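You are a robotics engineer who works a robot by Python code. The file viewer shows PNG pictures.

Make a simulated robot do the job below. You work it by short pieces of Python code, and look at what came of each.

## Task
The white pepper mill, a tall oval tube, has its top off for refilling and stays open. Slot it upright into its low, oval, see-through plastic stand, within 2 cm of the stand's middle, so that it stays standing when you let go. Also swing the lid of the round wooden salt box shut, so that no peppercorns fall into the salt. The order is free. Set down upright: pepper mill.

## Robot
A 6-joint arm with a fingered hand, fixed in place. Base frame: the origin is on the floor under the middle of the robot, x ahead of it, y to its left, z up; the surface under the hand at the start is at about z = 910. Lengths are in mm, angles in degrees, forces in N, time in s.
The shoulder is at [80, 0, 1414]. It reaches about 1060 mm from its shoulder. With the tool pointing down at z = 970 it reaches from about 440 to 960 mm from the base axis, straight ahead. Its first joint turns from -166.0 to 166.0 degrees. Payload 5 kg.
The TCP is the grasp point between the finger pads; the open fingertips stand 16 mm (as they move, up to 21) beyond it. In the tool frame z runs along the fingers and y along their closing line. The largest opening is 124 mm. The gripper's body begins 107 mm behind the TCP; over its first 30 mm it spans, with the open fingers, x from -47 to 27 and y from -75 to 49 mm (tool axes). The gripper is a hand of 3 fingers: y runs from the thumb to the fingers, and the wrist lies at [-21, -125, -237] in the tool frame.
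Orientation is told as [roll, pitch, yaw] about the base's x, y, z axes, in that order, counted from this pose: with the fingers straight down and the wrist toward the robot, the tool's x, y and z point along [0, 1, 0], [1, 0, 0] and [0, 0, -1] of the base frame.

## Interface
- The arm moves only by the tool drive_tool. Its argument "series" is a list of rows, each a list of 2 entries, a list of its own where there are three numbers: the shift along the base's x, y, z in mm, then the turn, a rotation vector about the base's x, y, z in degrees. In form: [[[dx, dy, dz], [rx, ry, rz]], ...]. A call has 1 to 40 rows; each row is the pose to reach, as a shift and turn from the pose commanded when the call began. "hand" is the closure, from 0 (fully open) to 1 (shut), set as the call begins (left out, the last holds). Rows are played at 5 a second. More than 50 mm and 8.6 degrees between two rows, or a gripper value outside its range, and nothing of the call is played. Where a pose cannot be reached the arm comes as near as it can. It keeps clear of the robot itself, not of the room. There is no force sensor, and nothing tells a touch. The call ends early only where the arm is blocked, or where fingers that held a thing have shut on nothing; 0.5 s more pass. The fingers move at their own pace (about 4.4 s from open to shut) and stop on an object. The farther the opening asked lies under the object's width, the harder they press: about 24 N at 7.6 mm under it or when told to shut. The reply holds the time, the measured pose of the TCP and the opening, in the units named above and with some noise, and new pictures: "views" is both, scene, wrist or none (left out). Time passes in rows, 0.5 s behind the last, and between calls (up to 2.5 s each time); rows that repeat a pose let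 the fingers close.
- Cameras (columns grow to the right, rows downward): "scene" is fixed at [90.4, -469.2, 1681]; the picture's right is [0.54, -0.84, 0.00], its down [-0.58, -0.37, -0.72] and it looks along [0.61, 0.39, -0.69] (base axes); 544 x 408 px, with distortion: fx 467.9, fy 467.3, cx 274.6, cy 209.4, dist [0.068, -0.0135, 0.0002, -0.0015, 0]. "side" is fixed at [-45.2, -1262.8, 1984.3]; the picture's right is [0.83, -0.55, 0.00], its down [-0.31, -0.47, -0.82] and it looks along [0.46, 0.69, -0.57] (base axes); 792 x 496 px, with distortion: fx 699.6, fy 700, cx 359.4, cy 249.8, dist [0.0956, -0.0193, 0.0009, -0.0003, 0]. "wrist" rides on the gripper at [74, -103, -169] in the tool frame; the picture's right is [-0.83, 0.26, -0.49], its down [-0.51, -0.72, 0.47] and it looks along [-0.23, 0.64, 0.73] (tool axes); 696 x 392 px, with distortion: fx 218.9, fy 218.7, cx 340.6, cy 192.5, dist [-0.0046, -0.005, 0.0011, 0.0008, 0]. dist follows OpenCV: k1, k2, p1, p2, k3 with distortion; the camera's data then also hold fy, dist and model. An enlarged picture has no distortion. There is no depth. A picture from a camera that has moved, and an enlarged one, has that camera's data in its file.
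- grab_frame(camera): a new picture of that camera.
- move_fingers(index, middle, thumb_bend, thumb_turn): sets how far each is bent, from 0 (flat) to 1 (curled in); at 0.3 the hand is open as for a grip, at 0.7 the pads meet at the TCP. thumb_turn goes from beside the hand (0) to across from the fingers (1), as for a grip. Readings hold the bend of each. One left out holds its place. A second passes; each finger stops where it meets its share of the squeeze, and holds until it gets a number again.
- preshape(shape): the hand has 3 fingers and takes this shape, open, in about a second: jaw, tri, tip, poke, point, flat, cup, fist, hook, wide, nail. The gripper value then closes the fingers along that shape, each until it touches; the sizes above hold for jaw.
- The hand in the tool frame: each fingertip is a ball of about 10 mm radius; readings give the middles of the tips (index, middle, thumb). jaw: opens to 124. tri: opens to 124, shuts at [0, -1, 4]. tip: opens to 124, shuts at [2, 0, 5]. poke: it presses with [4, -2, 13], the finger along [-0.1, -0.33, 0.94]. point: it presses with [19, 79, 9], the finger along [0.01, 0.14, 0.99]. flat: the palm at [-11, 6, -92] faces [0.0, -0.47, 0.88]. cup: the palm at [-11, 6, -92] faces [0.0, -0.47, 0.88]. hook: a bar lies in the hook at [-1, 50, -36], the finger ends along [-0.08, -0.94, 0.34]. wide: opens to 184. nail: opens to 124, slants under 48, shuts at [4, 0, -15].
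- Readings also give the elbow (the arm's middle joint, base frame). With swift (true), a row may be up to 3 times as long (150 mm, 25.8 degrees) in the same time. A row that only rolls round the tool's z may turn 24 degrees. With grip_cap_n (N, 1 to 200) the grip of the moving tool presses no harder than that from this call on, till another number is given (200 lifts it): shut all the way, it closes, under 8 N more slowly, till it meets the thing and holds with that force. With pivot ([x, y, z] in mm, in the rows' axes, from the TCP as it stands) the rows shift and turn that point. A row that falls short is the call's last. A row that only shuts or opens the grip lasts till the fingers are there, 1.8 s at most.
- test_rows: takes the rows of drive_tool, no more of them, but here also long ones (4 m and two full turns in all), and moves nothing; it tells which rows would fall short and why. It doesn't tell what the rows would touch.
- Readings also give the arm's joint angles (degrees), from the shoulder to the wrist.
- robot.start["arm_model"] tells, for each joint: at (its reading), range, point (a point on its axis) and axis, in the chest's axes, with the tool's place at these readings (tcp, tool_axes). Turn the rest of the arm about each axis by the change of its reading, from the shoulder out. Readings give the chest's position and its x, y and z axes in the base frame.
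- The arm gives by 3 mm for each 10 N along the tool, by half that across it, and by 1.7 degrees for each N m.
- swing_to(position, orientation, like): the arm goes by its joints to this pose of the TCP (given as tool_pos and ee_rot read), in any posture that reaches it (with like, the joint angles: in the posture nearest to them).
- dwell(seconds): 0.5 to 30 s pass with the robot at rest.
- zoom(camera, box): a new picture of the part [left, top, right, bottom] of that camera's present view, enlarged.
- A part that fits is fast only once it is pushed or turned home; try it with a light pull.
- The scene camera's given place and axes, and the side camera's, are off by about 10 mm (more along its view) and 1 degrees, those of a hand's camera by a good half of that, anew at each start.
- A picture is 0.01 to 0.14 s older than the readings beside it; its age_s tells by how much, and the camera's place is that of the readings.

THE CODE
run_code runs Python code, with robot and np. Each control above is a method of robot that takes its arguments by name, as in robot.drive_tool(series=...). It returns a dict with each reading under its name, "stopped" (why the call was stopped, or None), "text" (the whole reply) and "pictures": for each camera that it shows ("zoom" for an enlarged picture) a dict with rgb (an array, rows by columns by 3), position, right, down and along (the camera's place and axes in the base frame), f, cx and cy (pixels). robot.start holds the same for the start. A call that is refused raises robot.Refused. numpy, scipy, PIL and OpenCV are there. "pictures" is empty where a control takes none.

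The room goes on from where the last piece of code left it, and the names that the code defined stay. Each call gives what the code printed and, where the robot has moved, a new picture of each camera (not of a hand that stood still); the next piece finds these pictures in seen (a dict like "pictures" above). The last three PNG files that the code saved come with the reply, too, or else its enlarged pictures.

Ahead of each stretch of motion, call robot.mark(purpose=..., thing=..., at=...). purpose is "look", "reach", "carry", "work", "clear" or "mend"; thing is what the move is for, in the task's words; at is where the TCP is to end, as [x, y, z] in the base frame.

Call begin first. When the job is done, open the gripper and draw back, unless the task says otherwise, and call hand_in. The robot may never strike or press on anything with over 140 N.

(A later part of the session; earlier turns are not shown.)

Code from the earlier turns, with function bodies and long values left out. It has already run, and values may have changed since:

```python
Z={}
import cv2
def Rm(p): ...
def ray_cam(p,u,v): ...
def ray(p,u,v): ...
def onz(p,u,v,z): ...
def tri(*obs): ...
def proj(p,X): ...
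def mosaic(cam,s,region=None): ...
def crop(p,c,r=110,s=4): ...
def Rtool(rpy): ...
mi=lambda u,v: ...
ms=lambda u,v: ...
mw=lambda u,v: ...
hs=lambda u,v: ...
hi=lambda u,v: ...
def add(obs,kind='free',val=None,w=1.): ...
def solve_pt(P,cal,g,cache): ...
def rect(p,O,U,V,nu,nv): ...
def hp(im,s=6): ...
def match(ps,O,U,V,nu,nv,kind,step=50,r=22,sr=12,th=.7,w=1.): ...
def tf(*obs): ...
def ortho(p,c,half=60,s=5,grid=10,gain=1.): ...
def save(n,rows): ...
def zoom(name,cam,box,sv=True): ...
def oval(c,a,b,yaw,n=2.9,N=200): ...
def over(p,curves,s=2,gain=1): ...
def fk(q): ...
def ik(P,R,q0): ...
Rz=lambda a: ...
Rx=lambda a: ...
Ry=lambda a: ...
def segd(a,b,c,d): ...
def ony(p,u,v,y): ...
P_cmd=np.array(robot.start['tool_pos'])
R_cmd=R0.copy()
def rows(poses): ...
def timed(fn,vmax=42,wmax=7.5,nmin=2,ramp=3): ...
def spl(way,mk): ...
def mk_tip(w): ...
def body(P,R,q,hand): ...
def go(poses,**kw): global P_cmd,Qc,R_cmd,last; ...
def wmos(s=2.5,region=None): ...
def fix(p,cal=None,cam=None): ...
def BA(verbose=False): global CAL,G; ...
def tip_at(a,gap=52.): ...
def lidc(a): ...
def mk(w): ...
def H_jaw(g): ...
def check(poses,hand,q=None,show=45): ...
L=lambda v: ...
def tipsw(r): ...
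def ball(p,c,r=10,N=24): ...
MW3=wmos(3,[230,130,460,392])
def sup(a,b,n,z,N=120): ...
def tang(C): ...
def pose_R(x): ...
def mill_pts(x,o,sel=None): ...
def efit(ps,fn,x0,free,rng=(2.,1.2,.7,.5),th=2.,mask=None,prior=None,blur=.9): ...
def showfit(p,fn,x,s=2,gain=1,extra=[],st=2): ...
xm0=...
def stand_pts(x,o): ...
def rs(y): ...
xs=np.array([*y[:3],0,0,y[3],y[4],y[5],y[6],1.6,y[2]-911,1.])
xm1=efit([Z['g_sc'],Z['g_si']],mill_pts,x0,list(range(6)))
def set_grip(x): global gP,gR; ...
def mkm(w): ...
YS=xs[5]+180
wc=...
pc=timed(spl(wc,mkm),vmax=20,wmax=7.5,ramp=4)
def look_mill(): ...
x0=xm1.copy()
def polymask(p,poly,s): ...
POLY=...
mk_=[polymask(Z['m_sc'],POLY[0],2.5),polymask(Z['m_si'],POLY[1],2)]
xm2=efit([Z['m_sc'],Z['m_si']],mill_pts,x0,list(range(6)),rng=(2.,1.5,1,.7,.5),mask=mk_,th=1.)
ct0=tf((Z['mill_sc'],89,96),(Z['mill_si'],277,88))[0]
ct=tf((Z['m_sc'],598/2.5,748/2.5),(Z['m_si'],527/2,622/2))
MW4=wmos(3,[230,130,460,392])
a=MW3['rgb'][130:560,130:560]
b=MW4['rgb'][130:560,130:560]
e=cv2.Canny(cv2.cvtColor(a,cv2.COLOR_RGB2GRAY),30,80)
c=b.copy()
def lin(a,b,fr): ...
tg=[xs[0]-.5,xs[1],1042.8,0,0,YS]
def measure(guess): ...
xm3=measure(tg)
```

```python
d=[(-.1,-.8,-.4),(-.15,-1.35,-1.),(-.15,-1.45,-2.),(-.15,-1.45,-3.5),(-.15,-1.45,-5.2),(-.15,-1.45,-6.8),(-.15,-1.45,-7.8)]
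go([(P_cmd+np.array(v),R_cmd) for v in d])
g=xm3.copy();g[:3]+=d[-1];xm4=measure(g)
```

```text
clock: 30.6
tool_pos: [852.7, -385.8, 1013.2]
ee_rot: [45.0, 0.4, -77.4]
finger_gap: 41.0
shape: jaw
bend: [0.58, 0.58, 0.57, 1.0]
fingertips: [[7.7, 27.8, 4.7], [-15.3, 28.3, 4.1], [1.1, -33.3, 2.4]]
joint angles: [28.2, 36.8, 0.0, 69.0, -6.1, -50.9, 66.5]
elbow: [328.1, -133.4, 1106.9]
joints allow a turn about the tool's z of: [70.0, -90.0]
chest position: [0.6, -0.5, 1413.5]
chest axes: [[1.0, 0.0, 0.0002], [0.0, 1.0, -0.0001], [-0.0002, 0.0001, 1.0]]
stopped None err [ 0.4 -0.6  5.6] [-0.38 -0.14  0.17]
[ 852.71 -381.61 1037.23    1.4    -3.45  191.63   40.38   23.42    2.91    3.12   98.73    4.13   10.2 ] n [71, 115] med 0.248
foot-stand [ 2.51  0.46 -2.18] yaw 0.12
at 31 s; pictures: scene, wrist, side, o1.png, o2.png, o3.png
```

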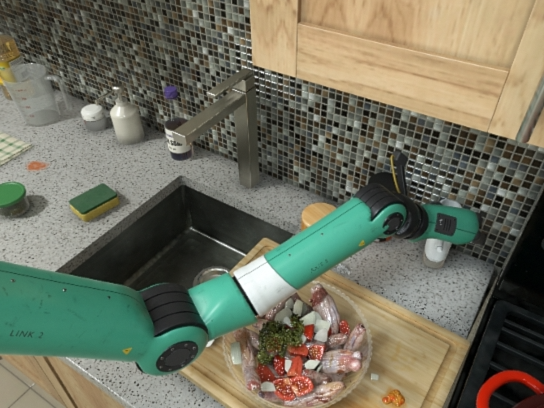

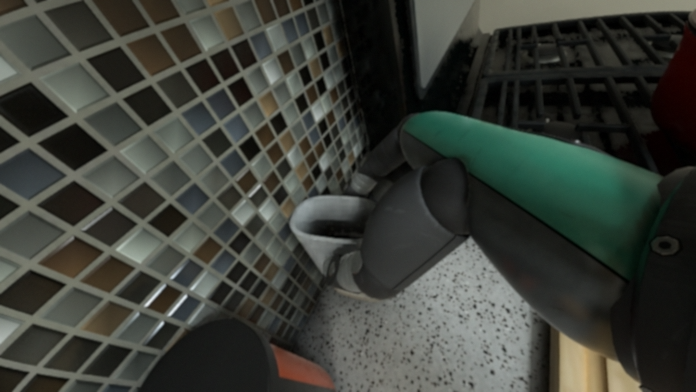

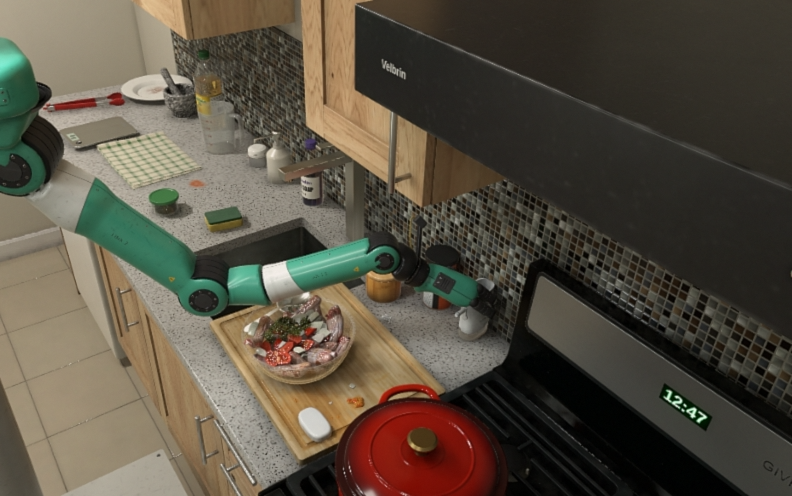

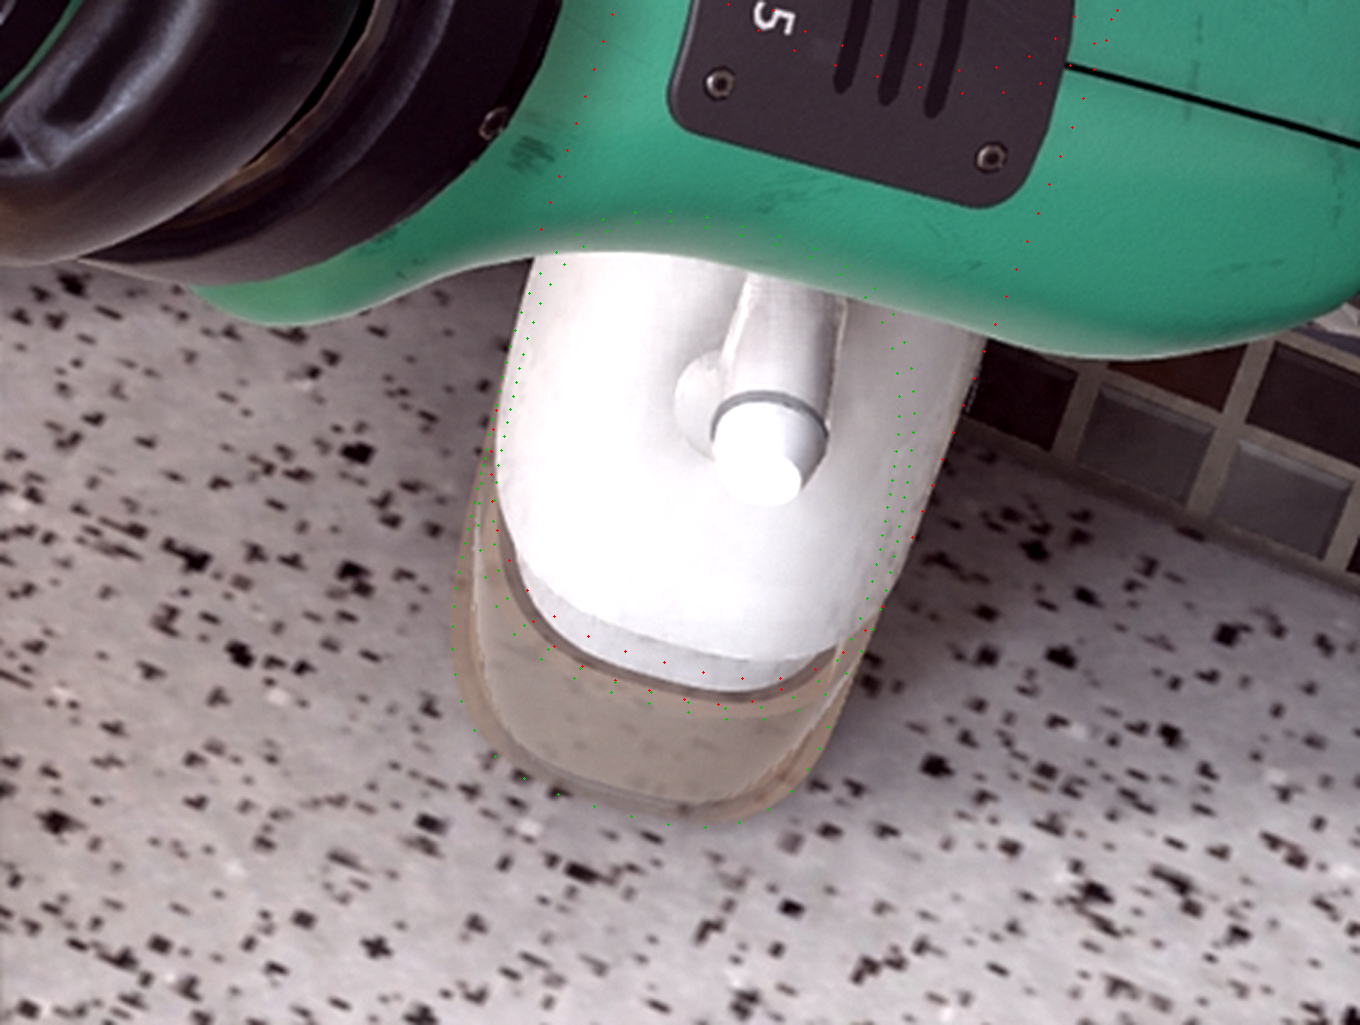

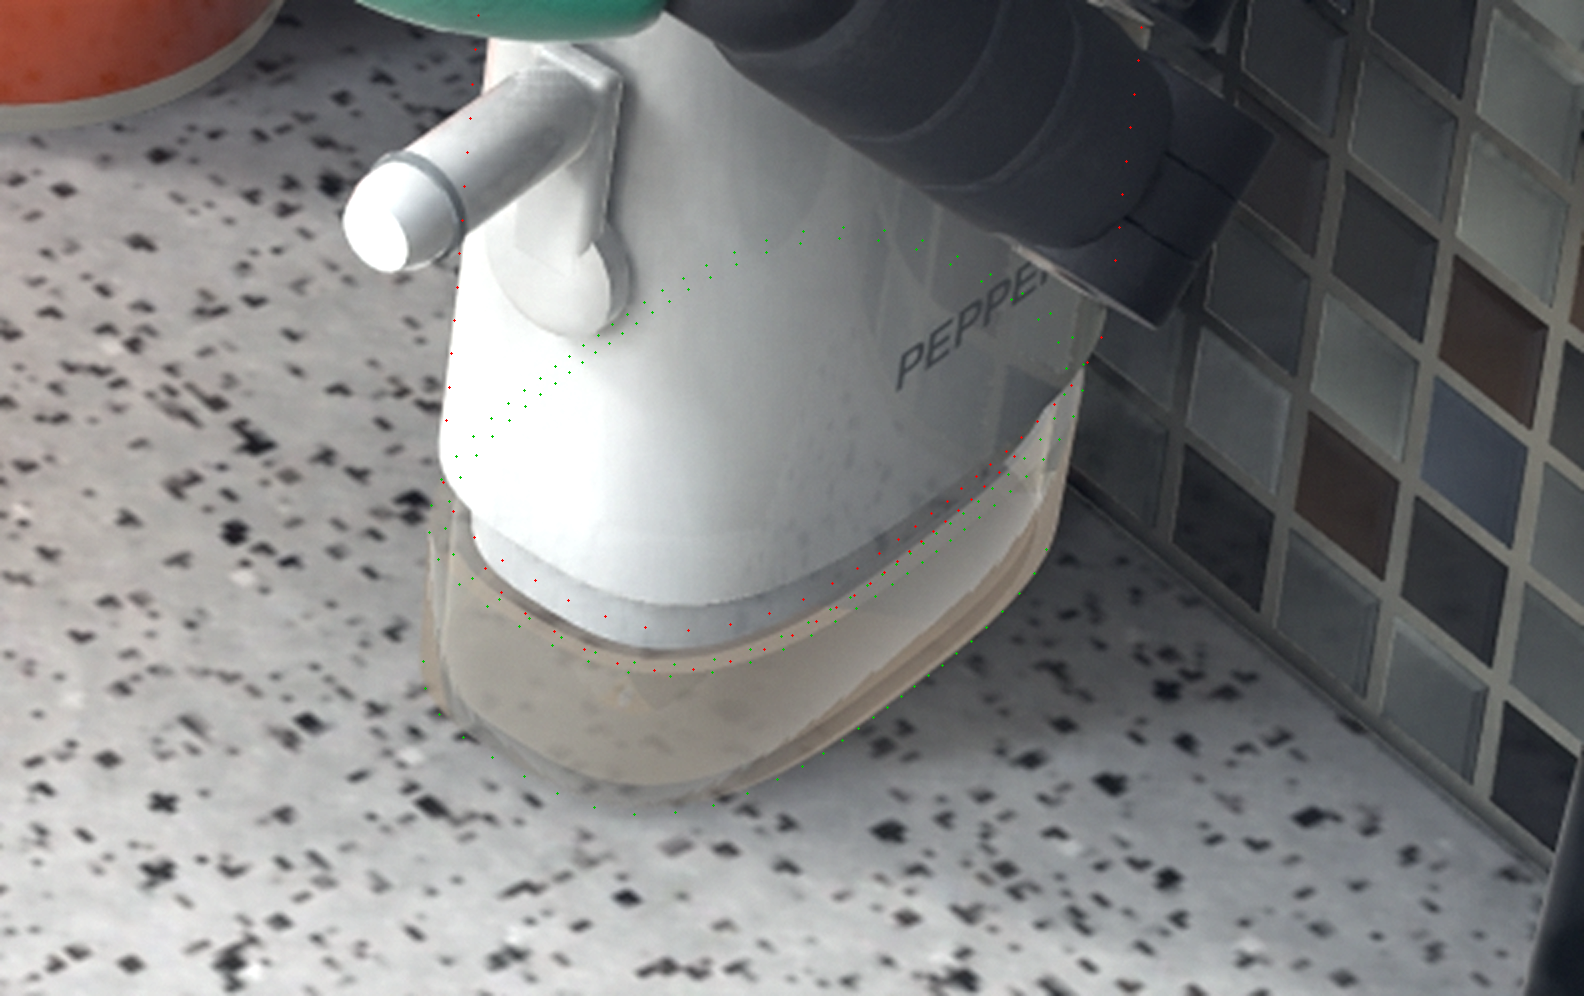

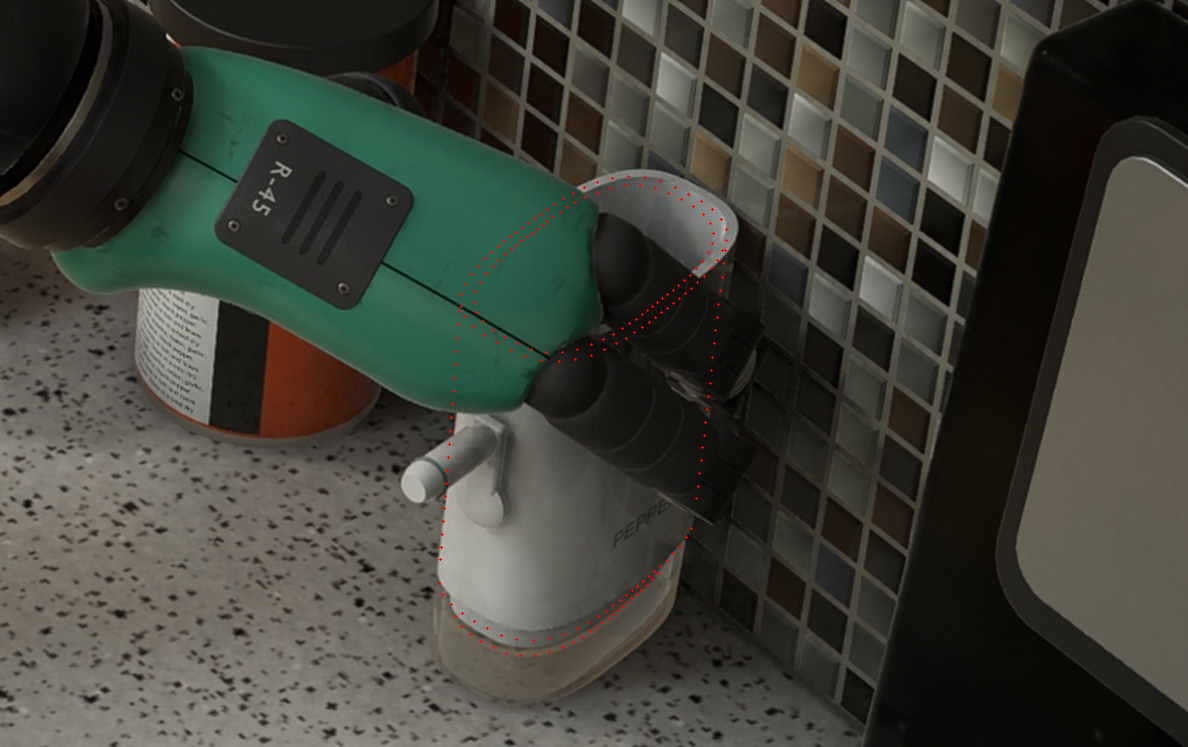

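```python
g=xm3.copy();g[:3]+=[0,-1.4,-2.5];xm4=measure(g)
ims=[[ortho(Z[n],[xs[0]-8,xs[1],xs[2]],45,8,gain=2) for n in('s_sc','s_si')],[ortho(Z[n],[xs[0]-0,xs[1],xs[2]],45,8,gain=2) for n in('stand_sc','stand_si')]]
save('o3',ims)
```

```text
[ 857.98 -380.26 1039.39    0.39    0.27  191.04   40.38   23.42    2.91    3.12   98.73    4.13   10.2 ] n [115, 165] med 0.091
foot-stand [ 0.69 -0.09 -0.24] yaw -0.47
at 31 s; pictures: o1.png, o2.png, o3.png
```

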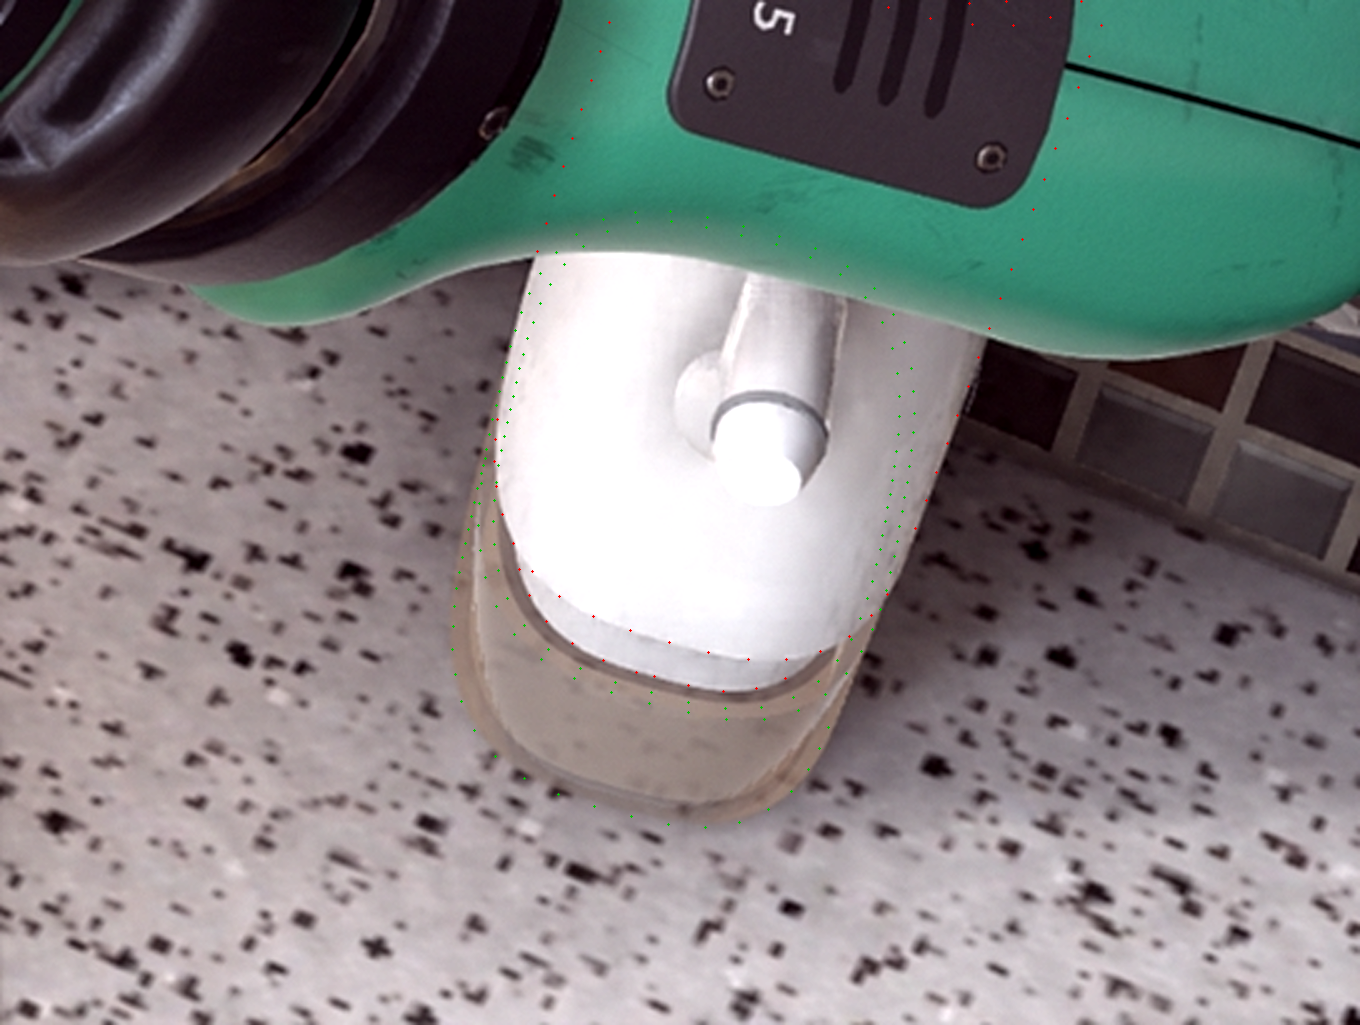

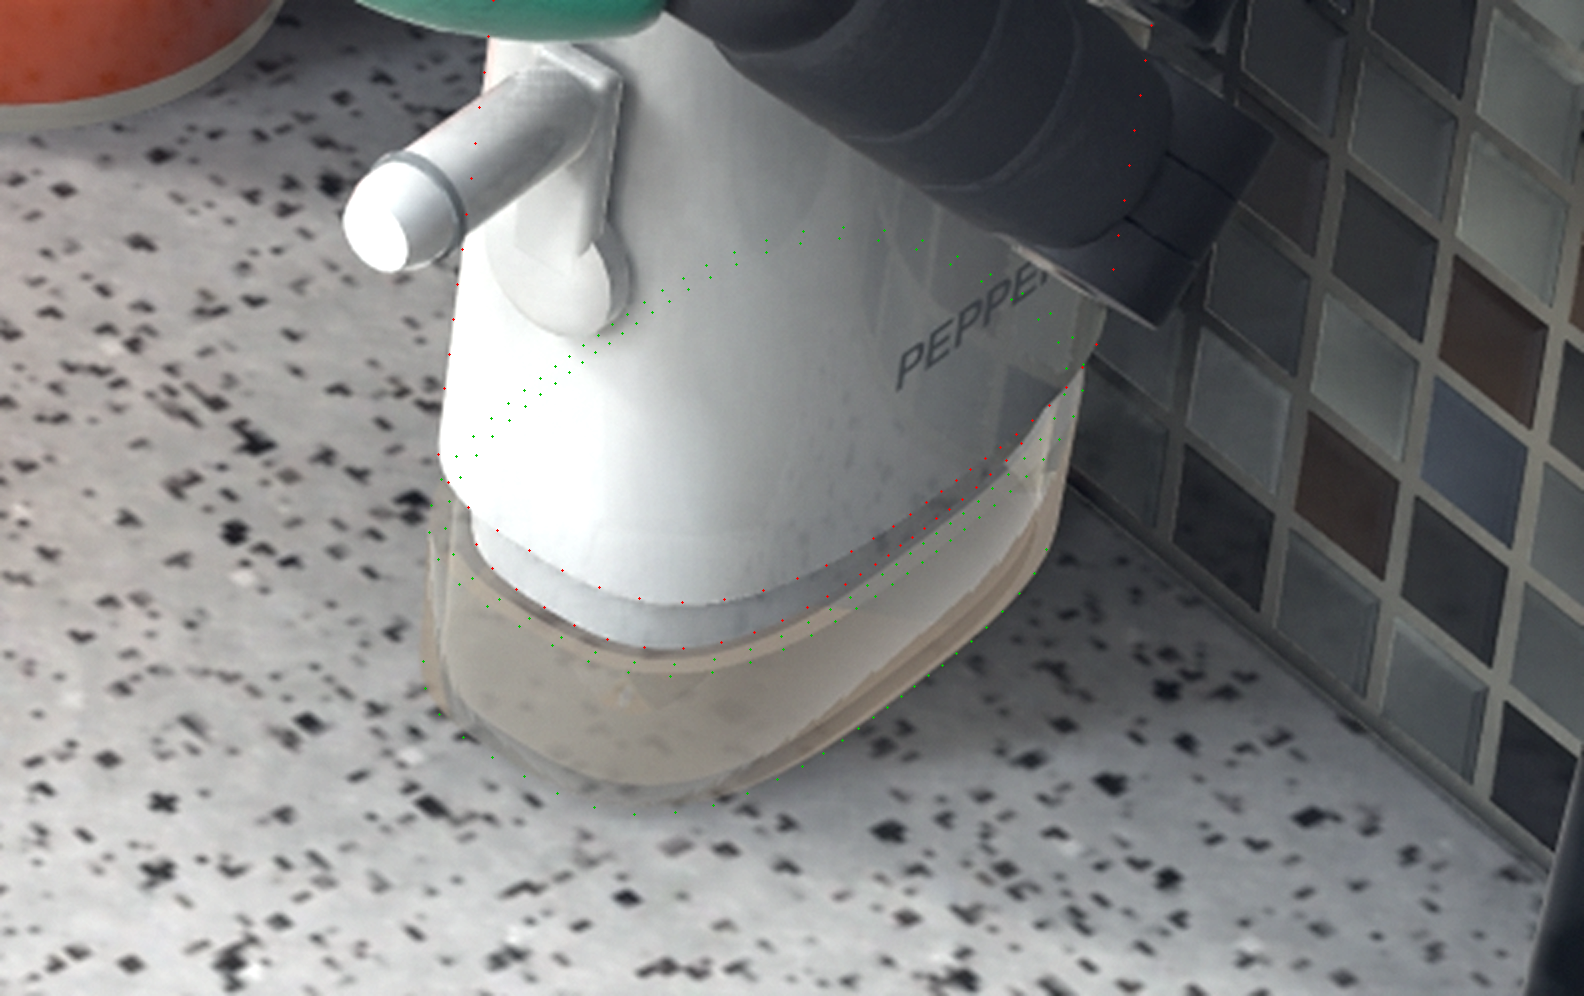

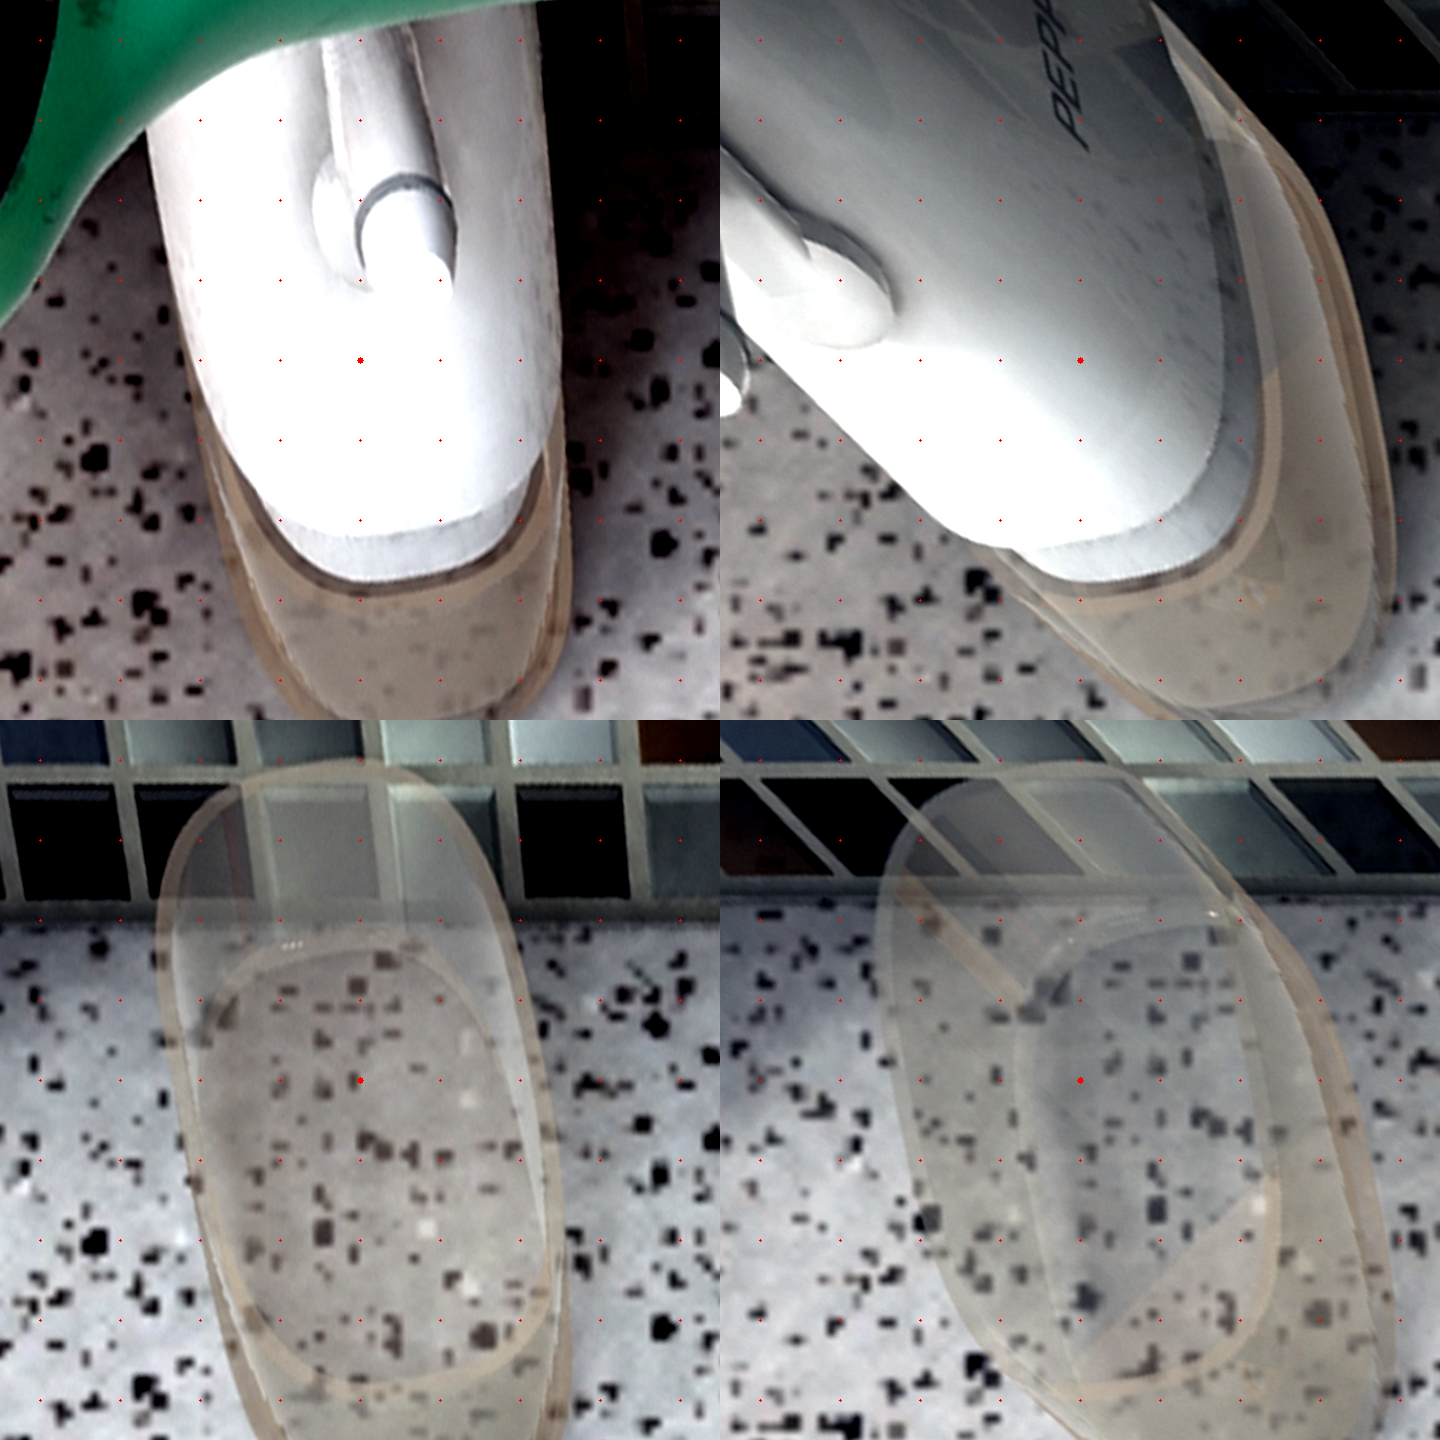

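```python
def zavg(name,cam,box,n=6):
    ims=[zoom(name,cam,box,0)['rgb'].astype(float) for _ in range(n)];Z[name]['rgb']=np.mean(ims,0).round().astype(np.uint8)
zavg('s_sc','scene',[405,225,465,280]);zavg('s_si','side',[445,305,505,350])
def unwrap(p,z,a=40.,b=23.,rr=(-7,3),s=25,gain=2.5,lo=60,hi=340):
    t=np.radians(np.arange(lo,hi,.2));n=2.95;r=(np.abs(np.cos(t)/a)**n+np.abs(np.sin(t)/b)**n)**(-1/n);C=np.c_[r*np.cos(t),r*np.sin(t),0*t]
    T_=np.gradient(C,axis=0);T_/=np.linalg.norm(T_,axis=1)[:,None];N=np.c_[T_[:,1],-T_[:,0],0*t]
    o=np.arange(rr[0],rr[1],1/s);X=(C[None]+o[:,None,None]*N[None])@Rz(xs[5]).T+[xs[0],xs[1],z]
    uv=proj(fix(p),X.reshape(-1,3)).reshape(len(o),-1,2).astype(np.float32);im=cv2.remap(p['rgb'],uv[...,0],uv[...,1],cv2.INTER_CUBIC).astype(float)
    im=((im-np.median(im))*gain+120).clip(0,255).astype(np.uint8).copy()
    for k_ in range(rr[0],rr[1]):
        for d in range(lo,hi,10):cv2.circle(im,(int((d-lo)*5),int((k_-rr[0])*s)),2 if k_==0 or d%90==0 else 1,(255,0,0),-1)
    return im
save('o1',[[unwrap(Z[n],xs[2])] for n in('s_sc','s_si','stand_sc','stand_si')])
save('o2',[[unwrap(Z[n],xs[2],lo=-140,hi=140)] for n in('stand_sc','stand_si')])
MW5=wmos(3,[230,130,460,392])
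a=MW4['rgb'][130:560,130:560];b=MW5['rgb'][130:560,130:560]
e=cv2.Canny(cv2.cvtColor(a,cv2.COLOR_RGB2GRAY),30,80);c=b.copy();c[e>0]=[255,0,0]
save('o3',[[cv2.resize(c,None,fx=2.5,fy=2.5)]])
ct=tf((Z['s_sc'],768/2.5,481/2.5),(Z['s_si'],377/2,235/2));print(ct,xm4[:3]+pose_R(xm4)@[73.6,.2,-37.3]);print(tf((Z['s_sc'],760/2.5,459/2.5),(Z['s_si'],366/2,206/2)),xm3[:3]+pose_R(xm3)@[73.6,.2,-37.3])
```

```text
(array([ 784. , -395.6, 1003.2]), [0.1, 0.1]) [ 785.5983086  -394.28641631 1002.33506057]
(array([ 783.4, -394.2, 1006.3]), [0.1, 0.1]) [ 784.96687598 -393.03473209 1005.04053577]
at 31 s; pictures: o1.png, o2.png, o3.png
```

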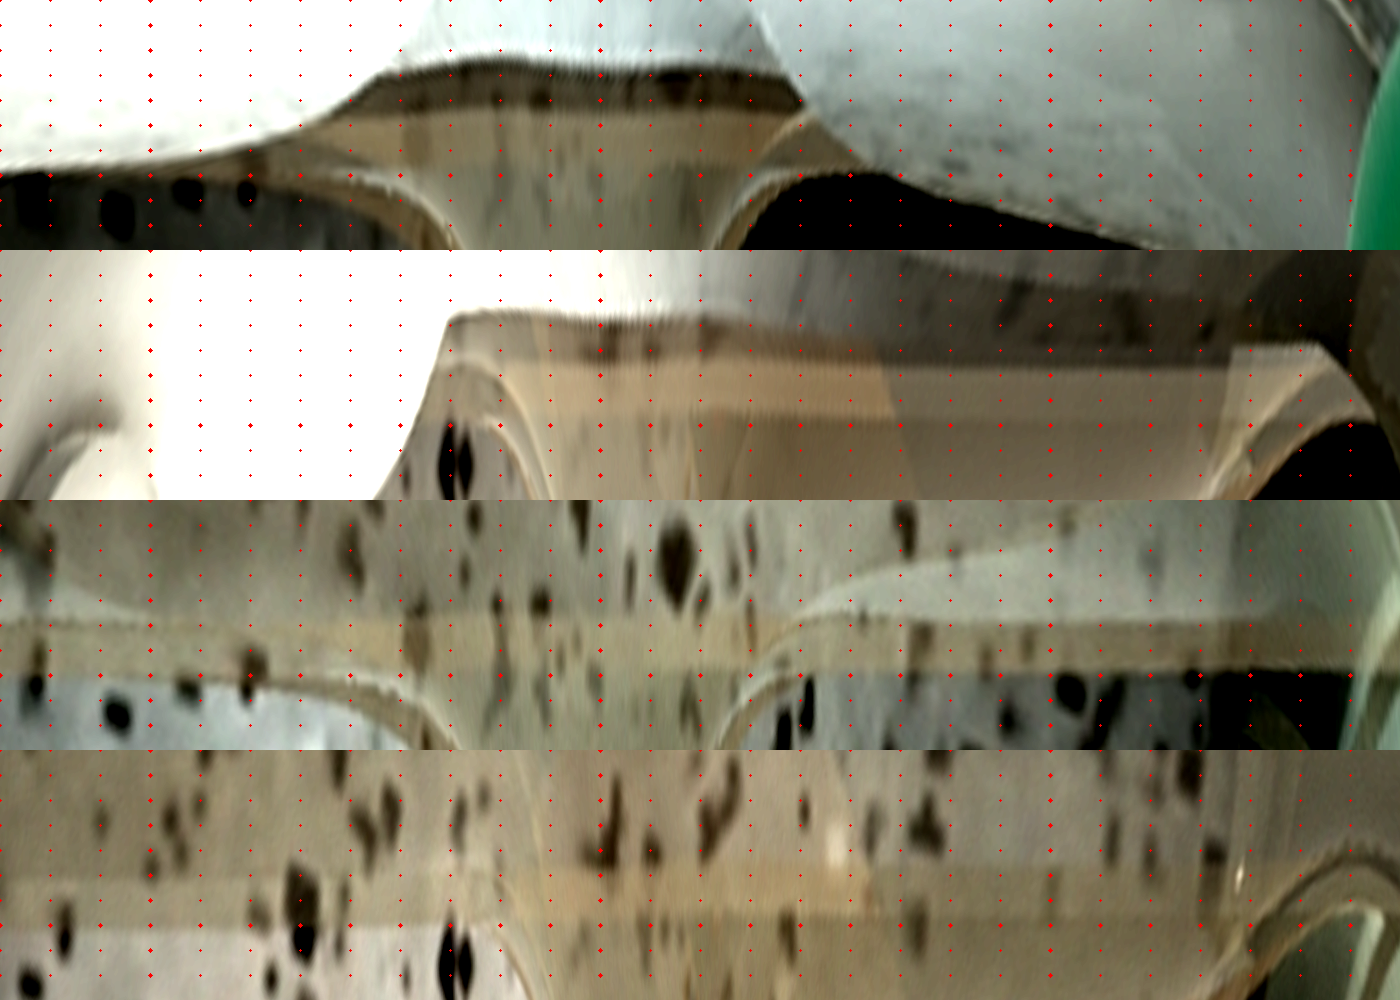

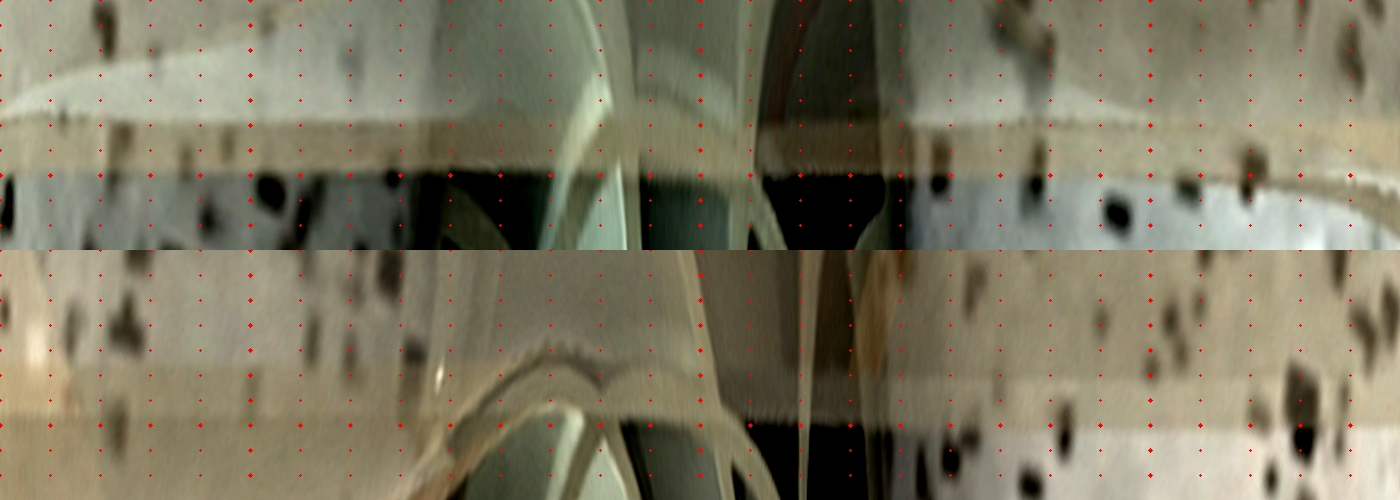

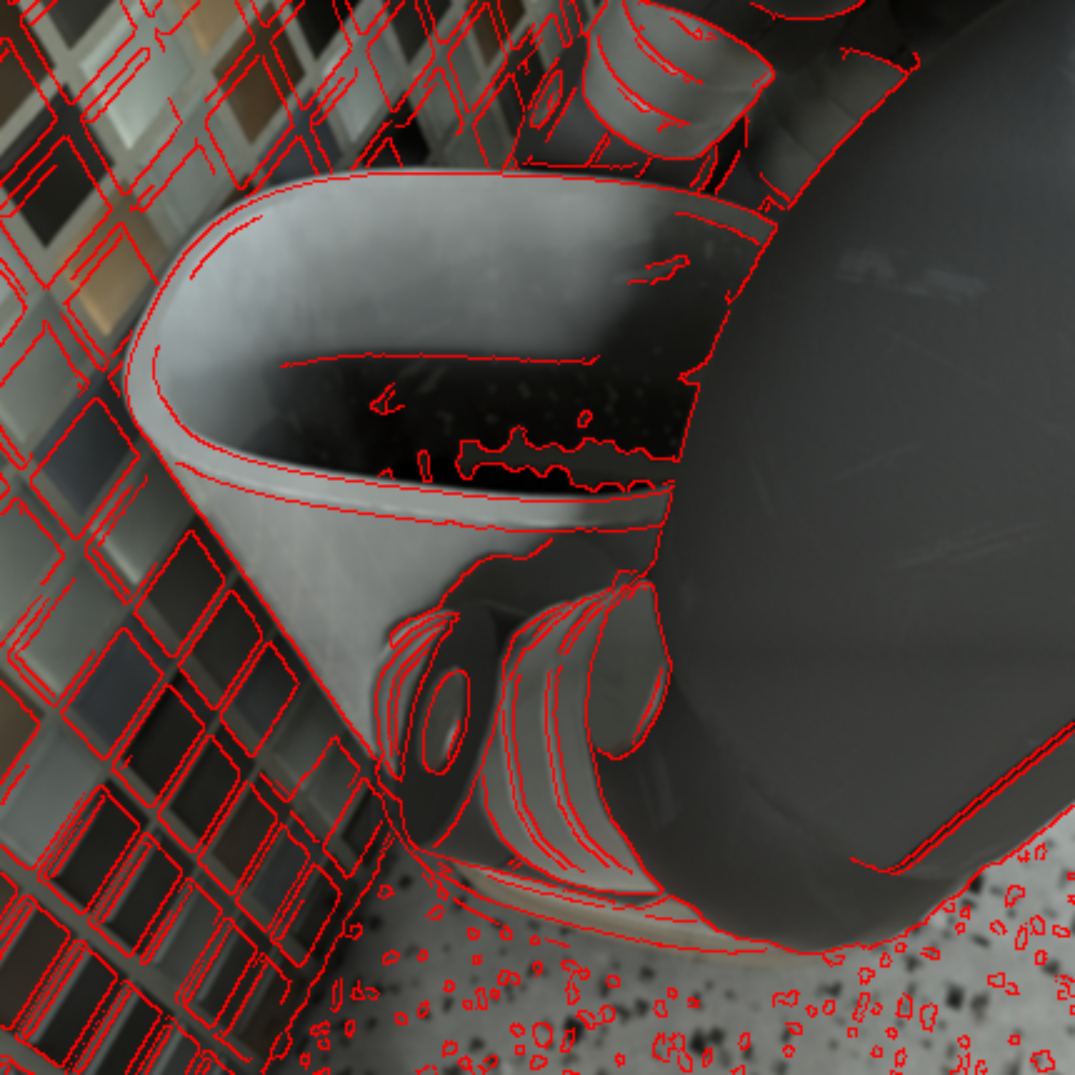

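```python
REF={n:Z[n] for n in('s_sc','s_si','m_sc','m_si')};P_press=P_cmd.copy()
def track(n,c,r,sr=45):
    a=cv2.cvtColor(REF[n]['rgb'],cv2.COLOR_RGB2GRAY).astype(np.float32);b=cv2.cvtColor(Z[n]['rgb'],cv2.COLOR_RGB2GRAY).astype(np.float32)
    x,y=map(int,c);m=np.zeros((2*r+1,2*r+1),np.float32);cv2.circle(m,(r,r),r,1,-1)
    m_=cv2.matchTemplate(b[y-r-sr:y+r+sr+1,x-r-sr:x+r+sr+1],a[y-r:y+r+1,x-r:x+r+1],cv2.TM_CCOEFF_NORMED,mask=m);_,mx,_,(i,j)=cv2.minMaxLoc(m_)
    dx=.5*(m_[j,i-1]-m_[j,i+1])/(m_[j,i-1]-2*mx+m_[j,i+1]);dy=.5*(m_[j-1,i]-m_[j+1,i])/(m_[j-1,i]-2*mx+m_[j+1,i]);return np.array([i-sr+dx,j-sr+dy])
def crank_shift(sr=45):
    d=np.r_[track('s_sc',(308,178),24,sr),track('s_si',(201,106),31,sr)];X=np.array([785.5,-394.3,1002.3])
    J=np.vstack([(proj(fix(Z[n]),X+np.eye(3))-proj(fix(Z[n]),X)).T for n in('s_sc','s_si')]);s=np.linalg.lstsq(J,d,rcond=None)[0];print('crank shift',s.round(2),'res',(J@s-d).round(2));return s
robot.mark(purpose='mend',thing='pepper mill',at=L(P_cmd+[-.3,.4,5.2]))
go([(P_cmd+np.array(v),R_cmd) for v in[(0,0,2.2),(-.1,.1,4.2),(-.3,.4,5.2)]])
g=xm4.copy();g[:3]+=[-.5,.4,1.];xm5=measure(g);crank_shift()
save('o3',[[unwrap(Z[n],xs[2])] for n in('s_sc','s_si')]+[[unwrap(REF[n],xs[2])] for n in('s_sc','s_si')])
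```

```text
clock: 31.5
tool_pos: [852.7, -385.1, 1012.7]
ee_rot: [44.7, 0.6, -77.5]
finger_gap: 40.7
shape: jaw
bend: [0.58, 0.58, 0.57, 1.0]
fingertips: [[7.7, 27.8, 4.7], [-14.7, 30.0, 5.0], [0.3, -32.7, 3.3]]
joint angles: [28.2, 36.7, 0.0, 69.5, -6.2, -51.5, 66.5]
elbow: [326.4, -133.6, 1104.0]
joints allow a turn about the tool's z of: [80.0, -100.0]
chest position: [0.9, -0.6, 1413.5]
chest axes: [[1.0, 0.0, 0.0], [0.0, 1.0, 0.0], [0.0, 0.0, 1.0]]
stopped None err [ 0.7 -0.3 -0.1] [-0.25  0.2   0.07]
[ 856.8  -379.18 1039.24   -0.46    0.07  190.58   40.38   23.42    2.91    3.12   98.73    4.13   10.2 ] n [107, 170] med 0.101
foot-stand [-0.11 -0.63 -0.39] yaw -0.93
crank shift [-1.04 -0.43 -0.04] res [ 0.01 -0.05 -0.02  0.04]
at 32 s; pictures: scene, wrist, side, o1.png, o2.png, o3.png
```

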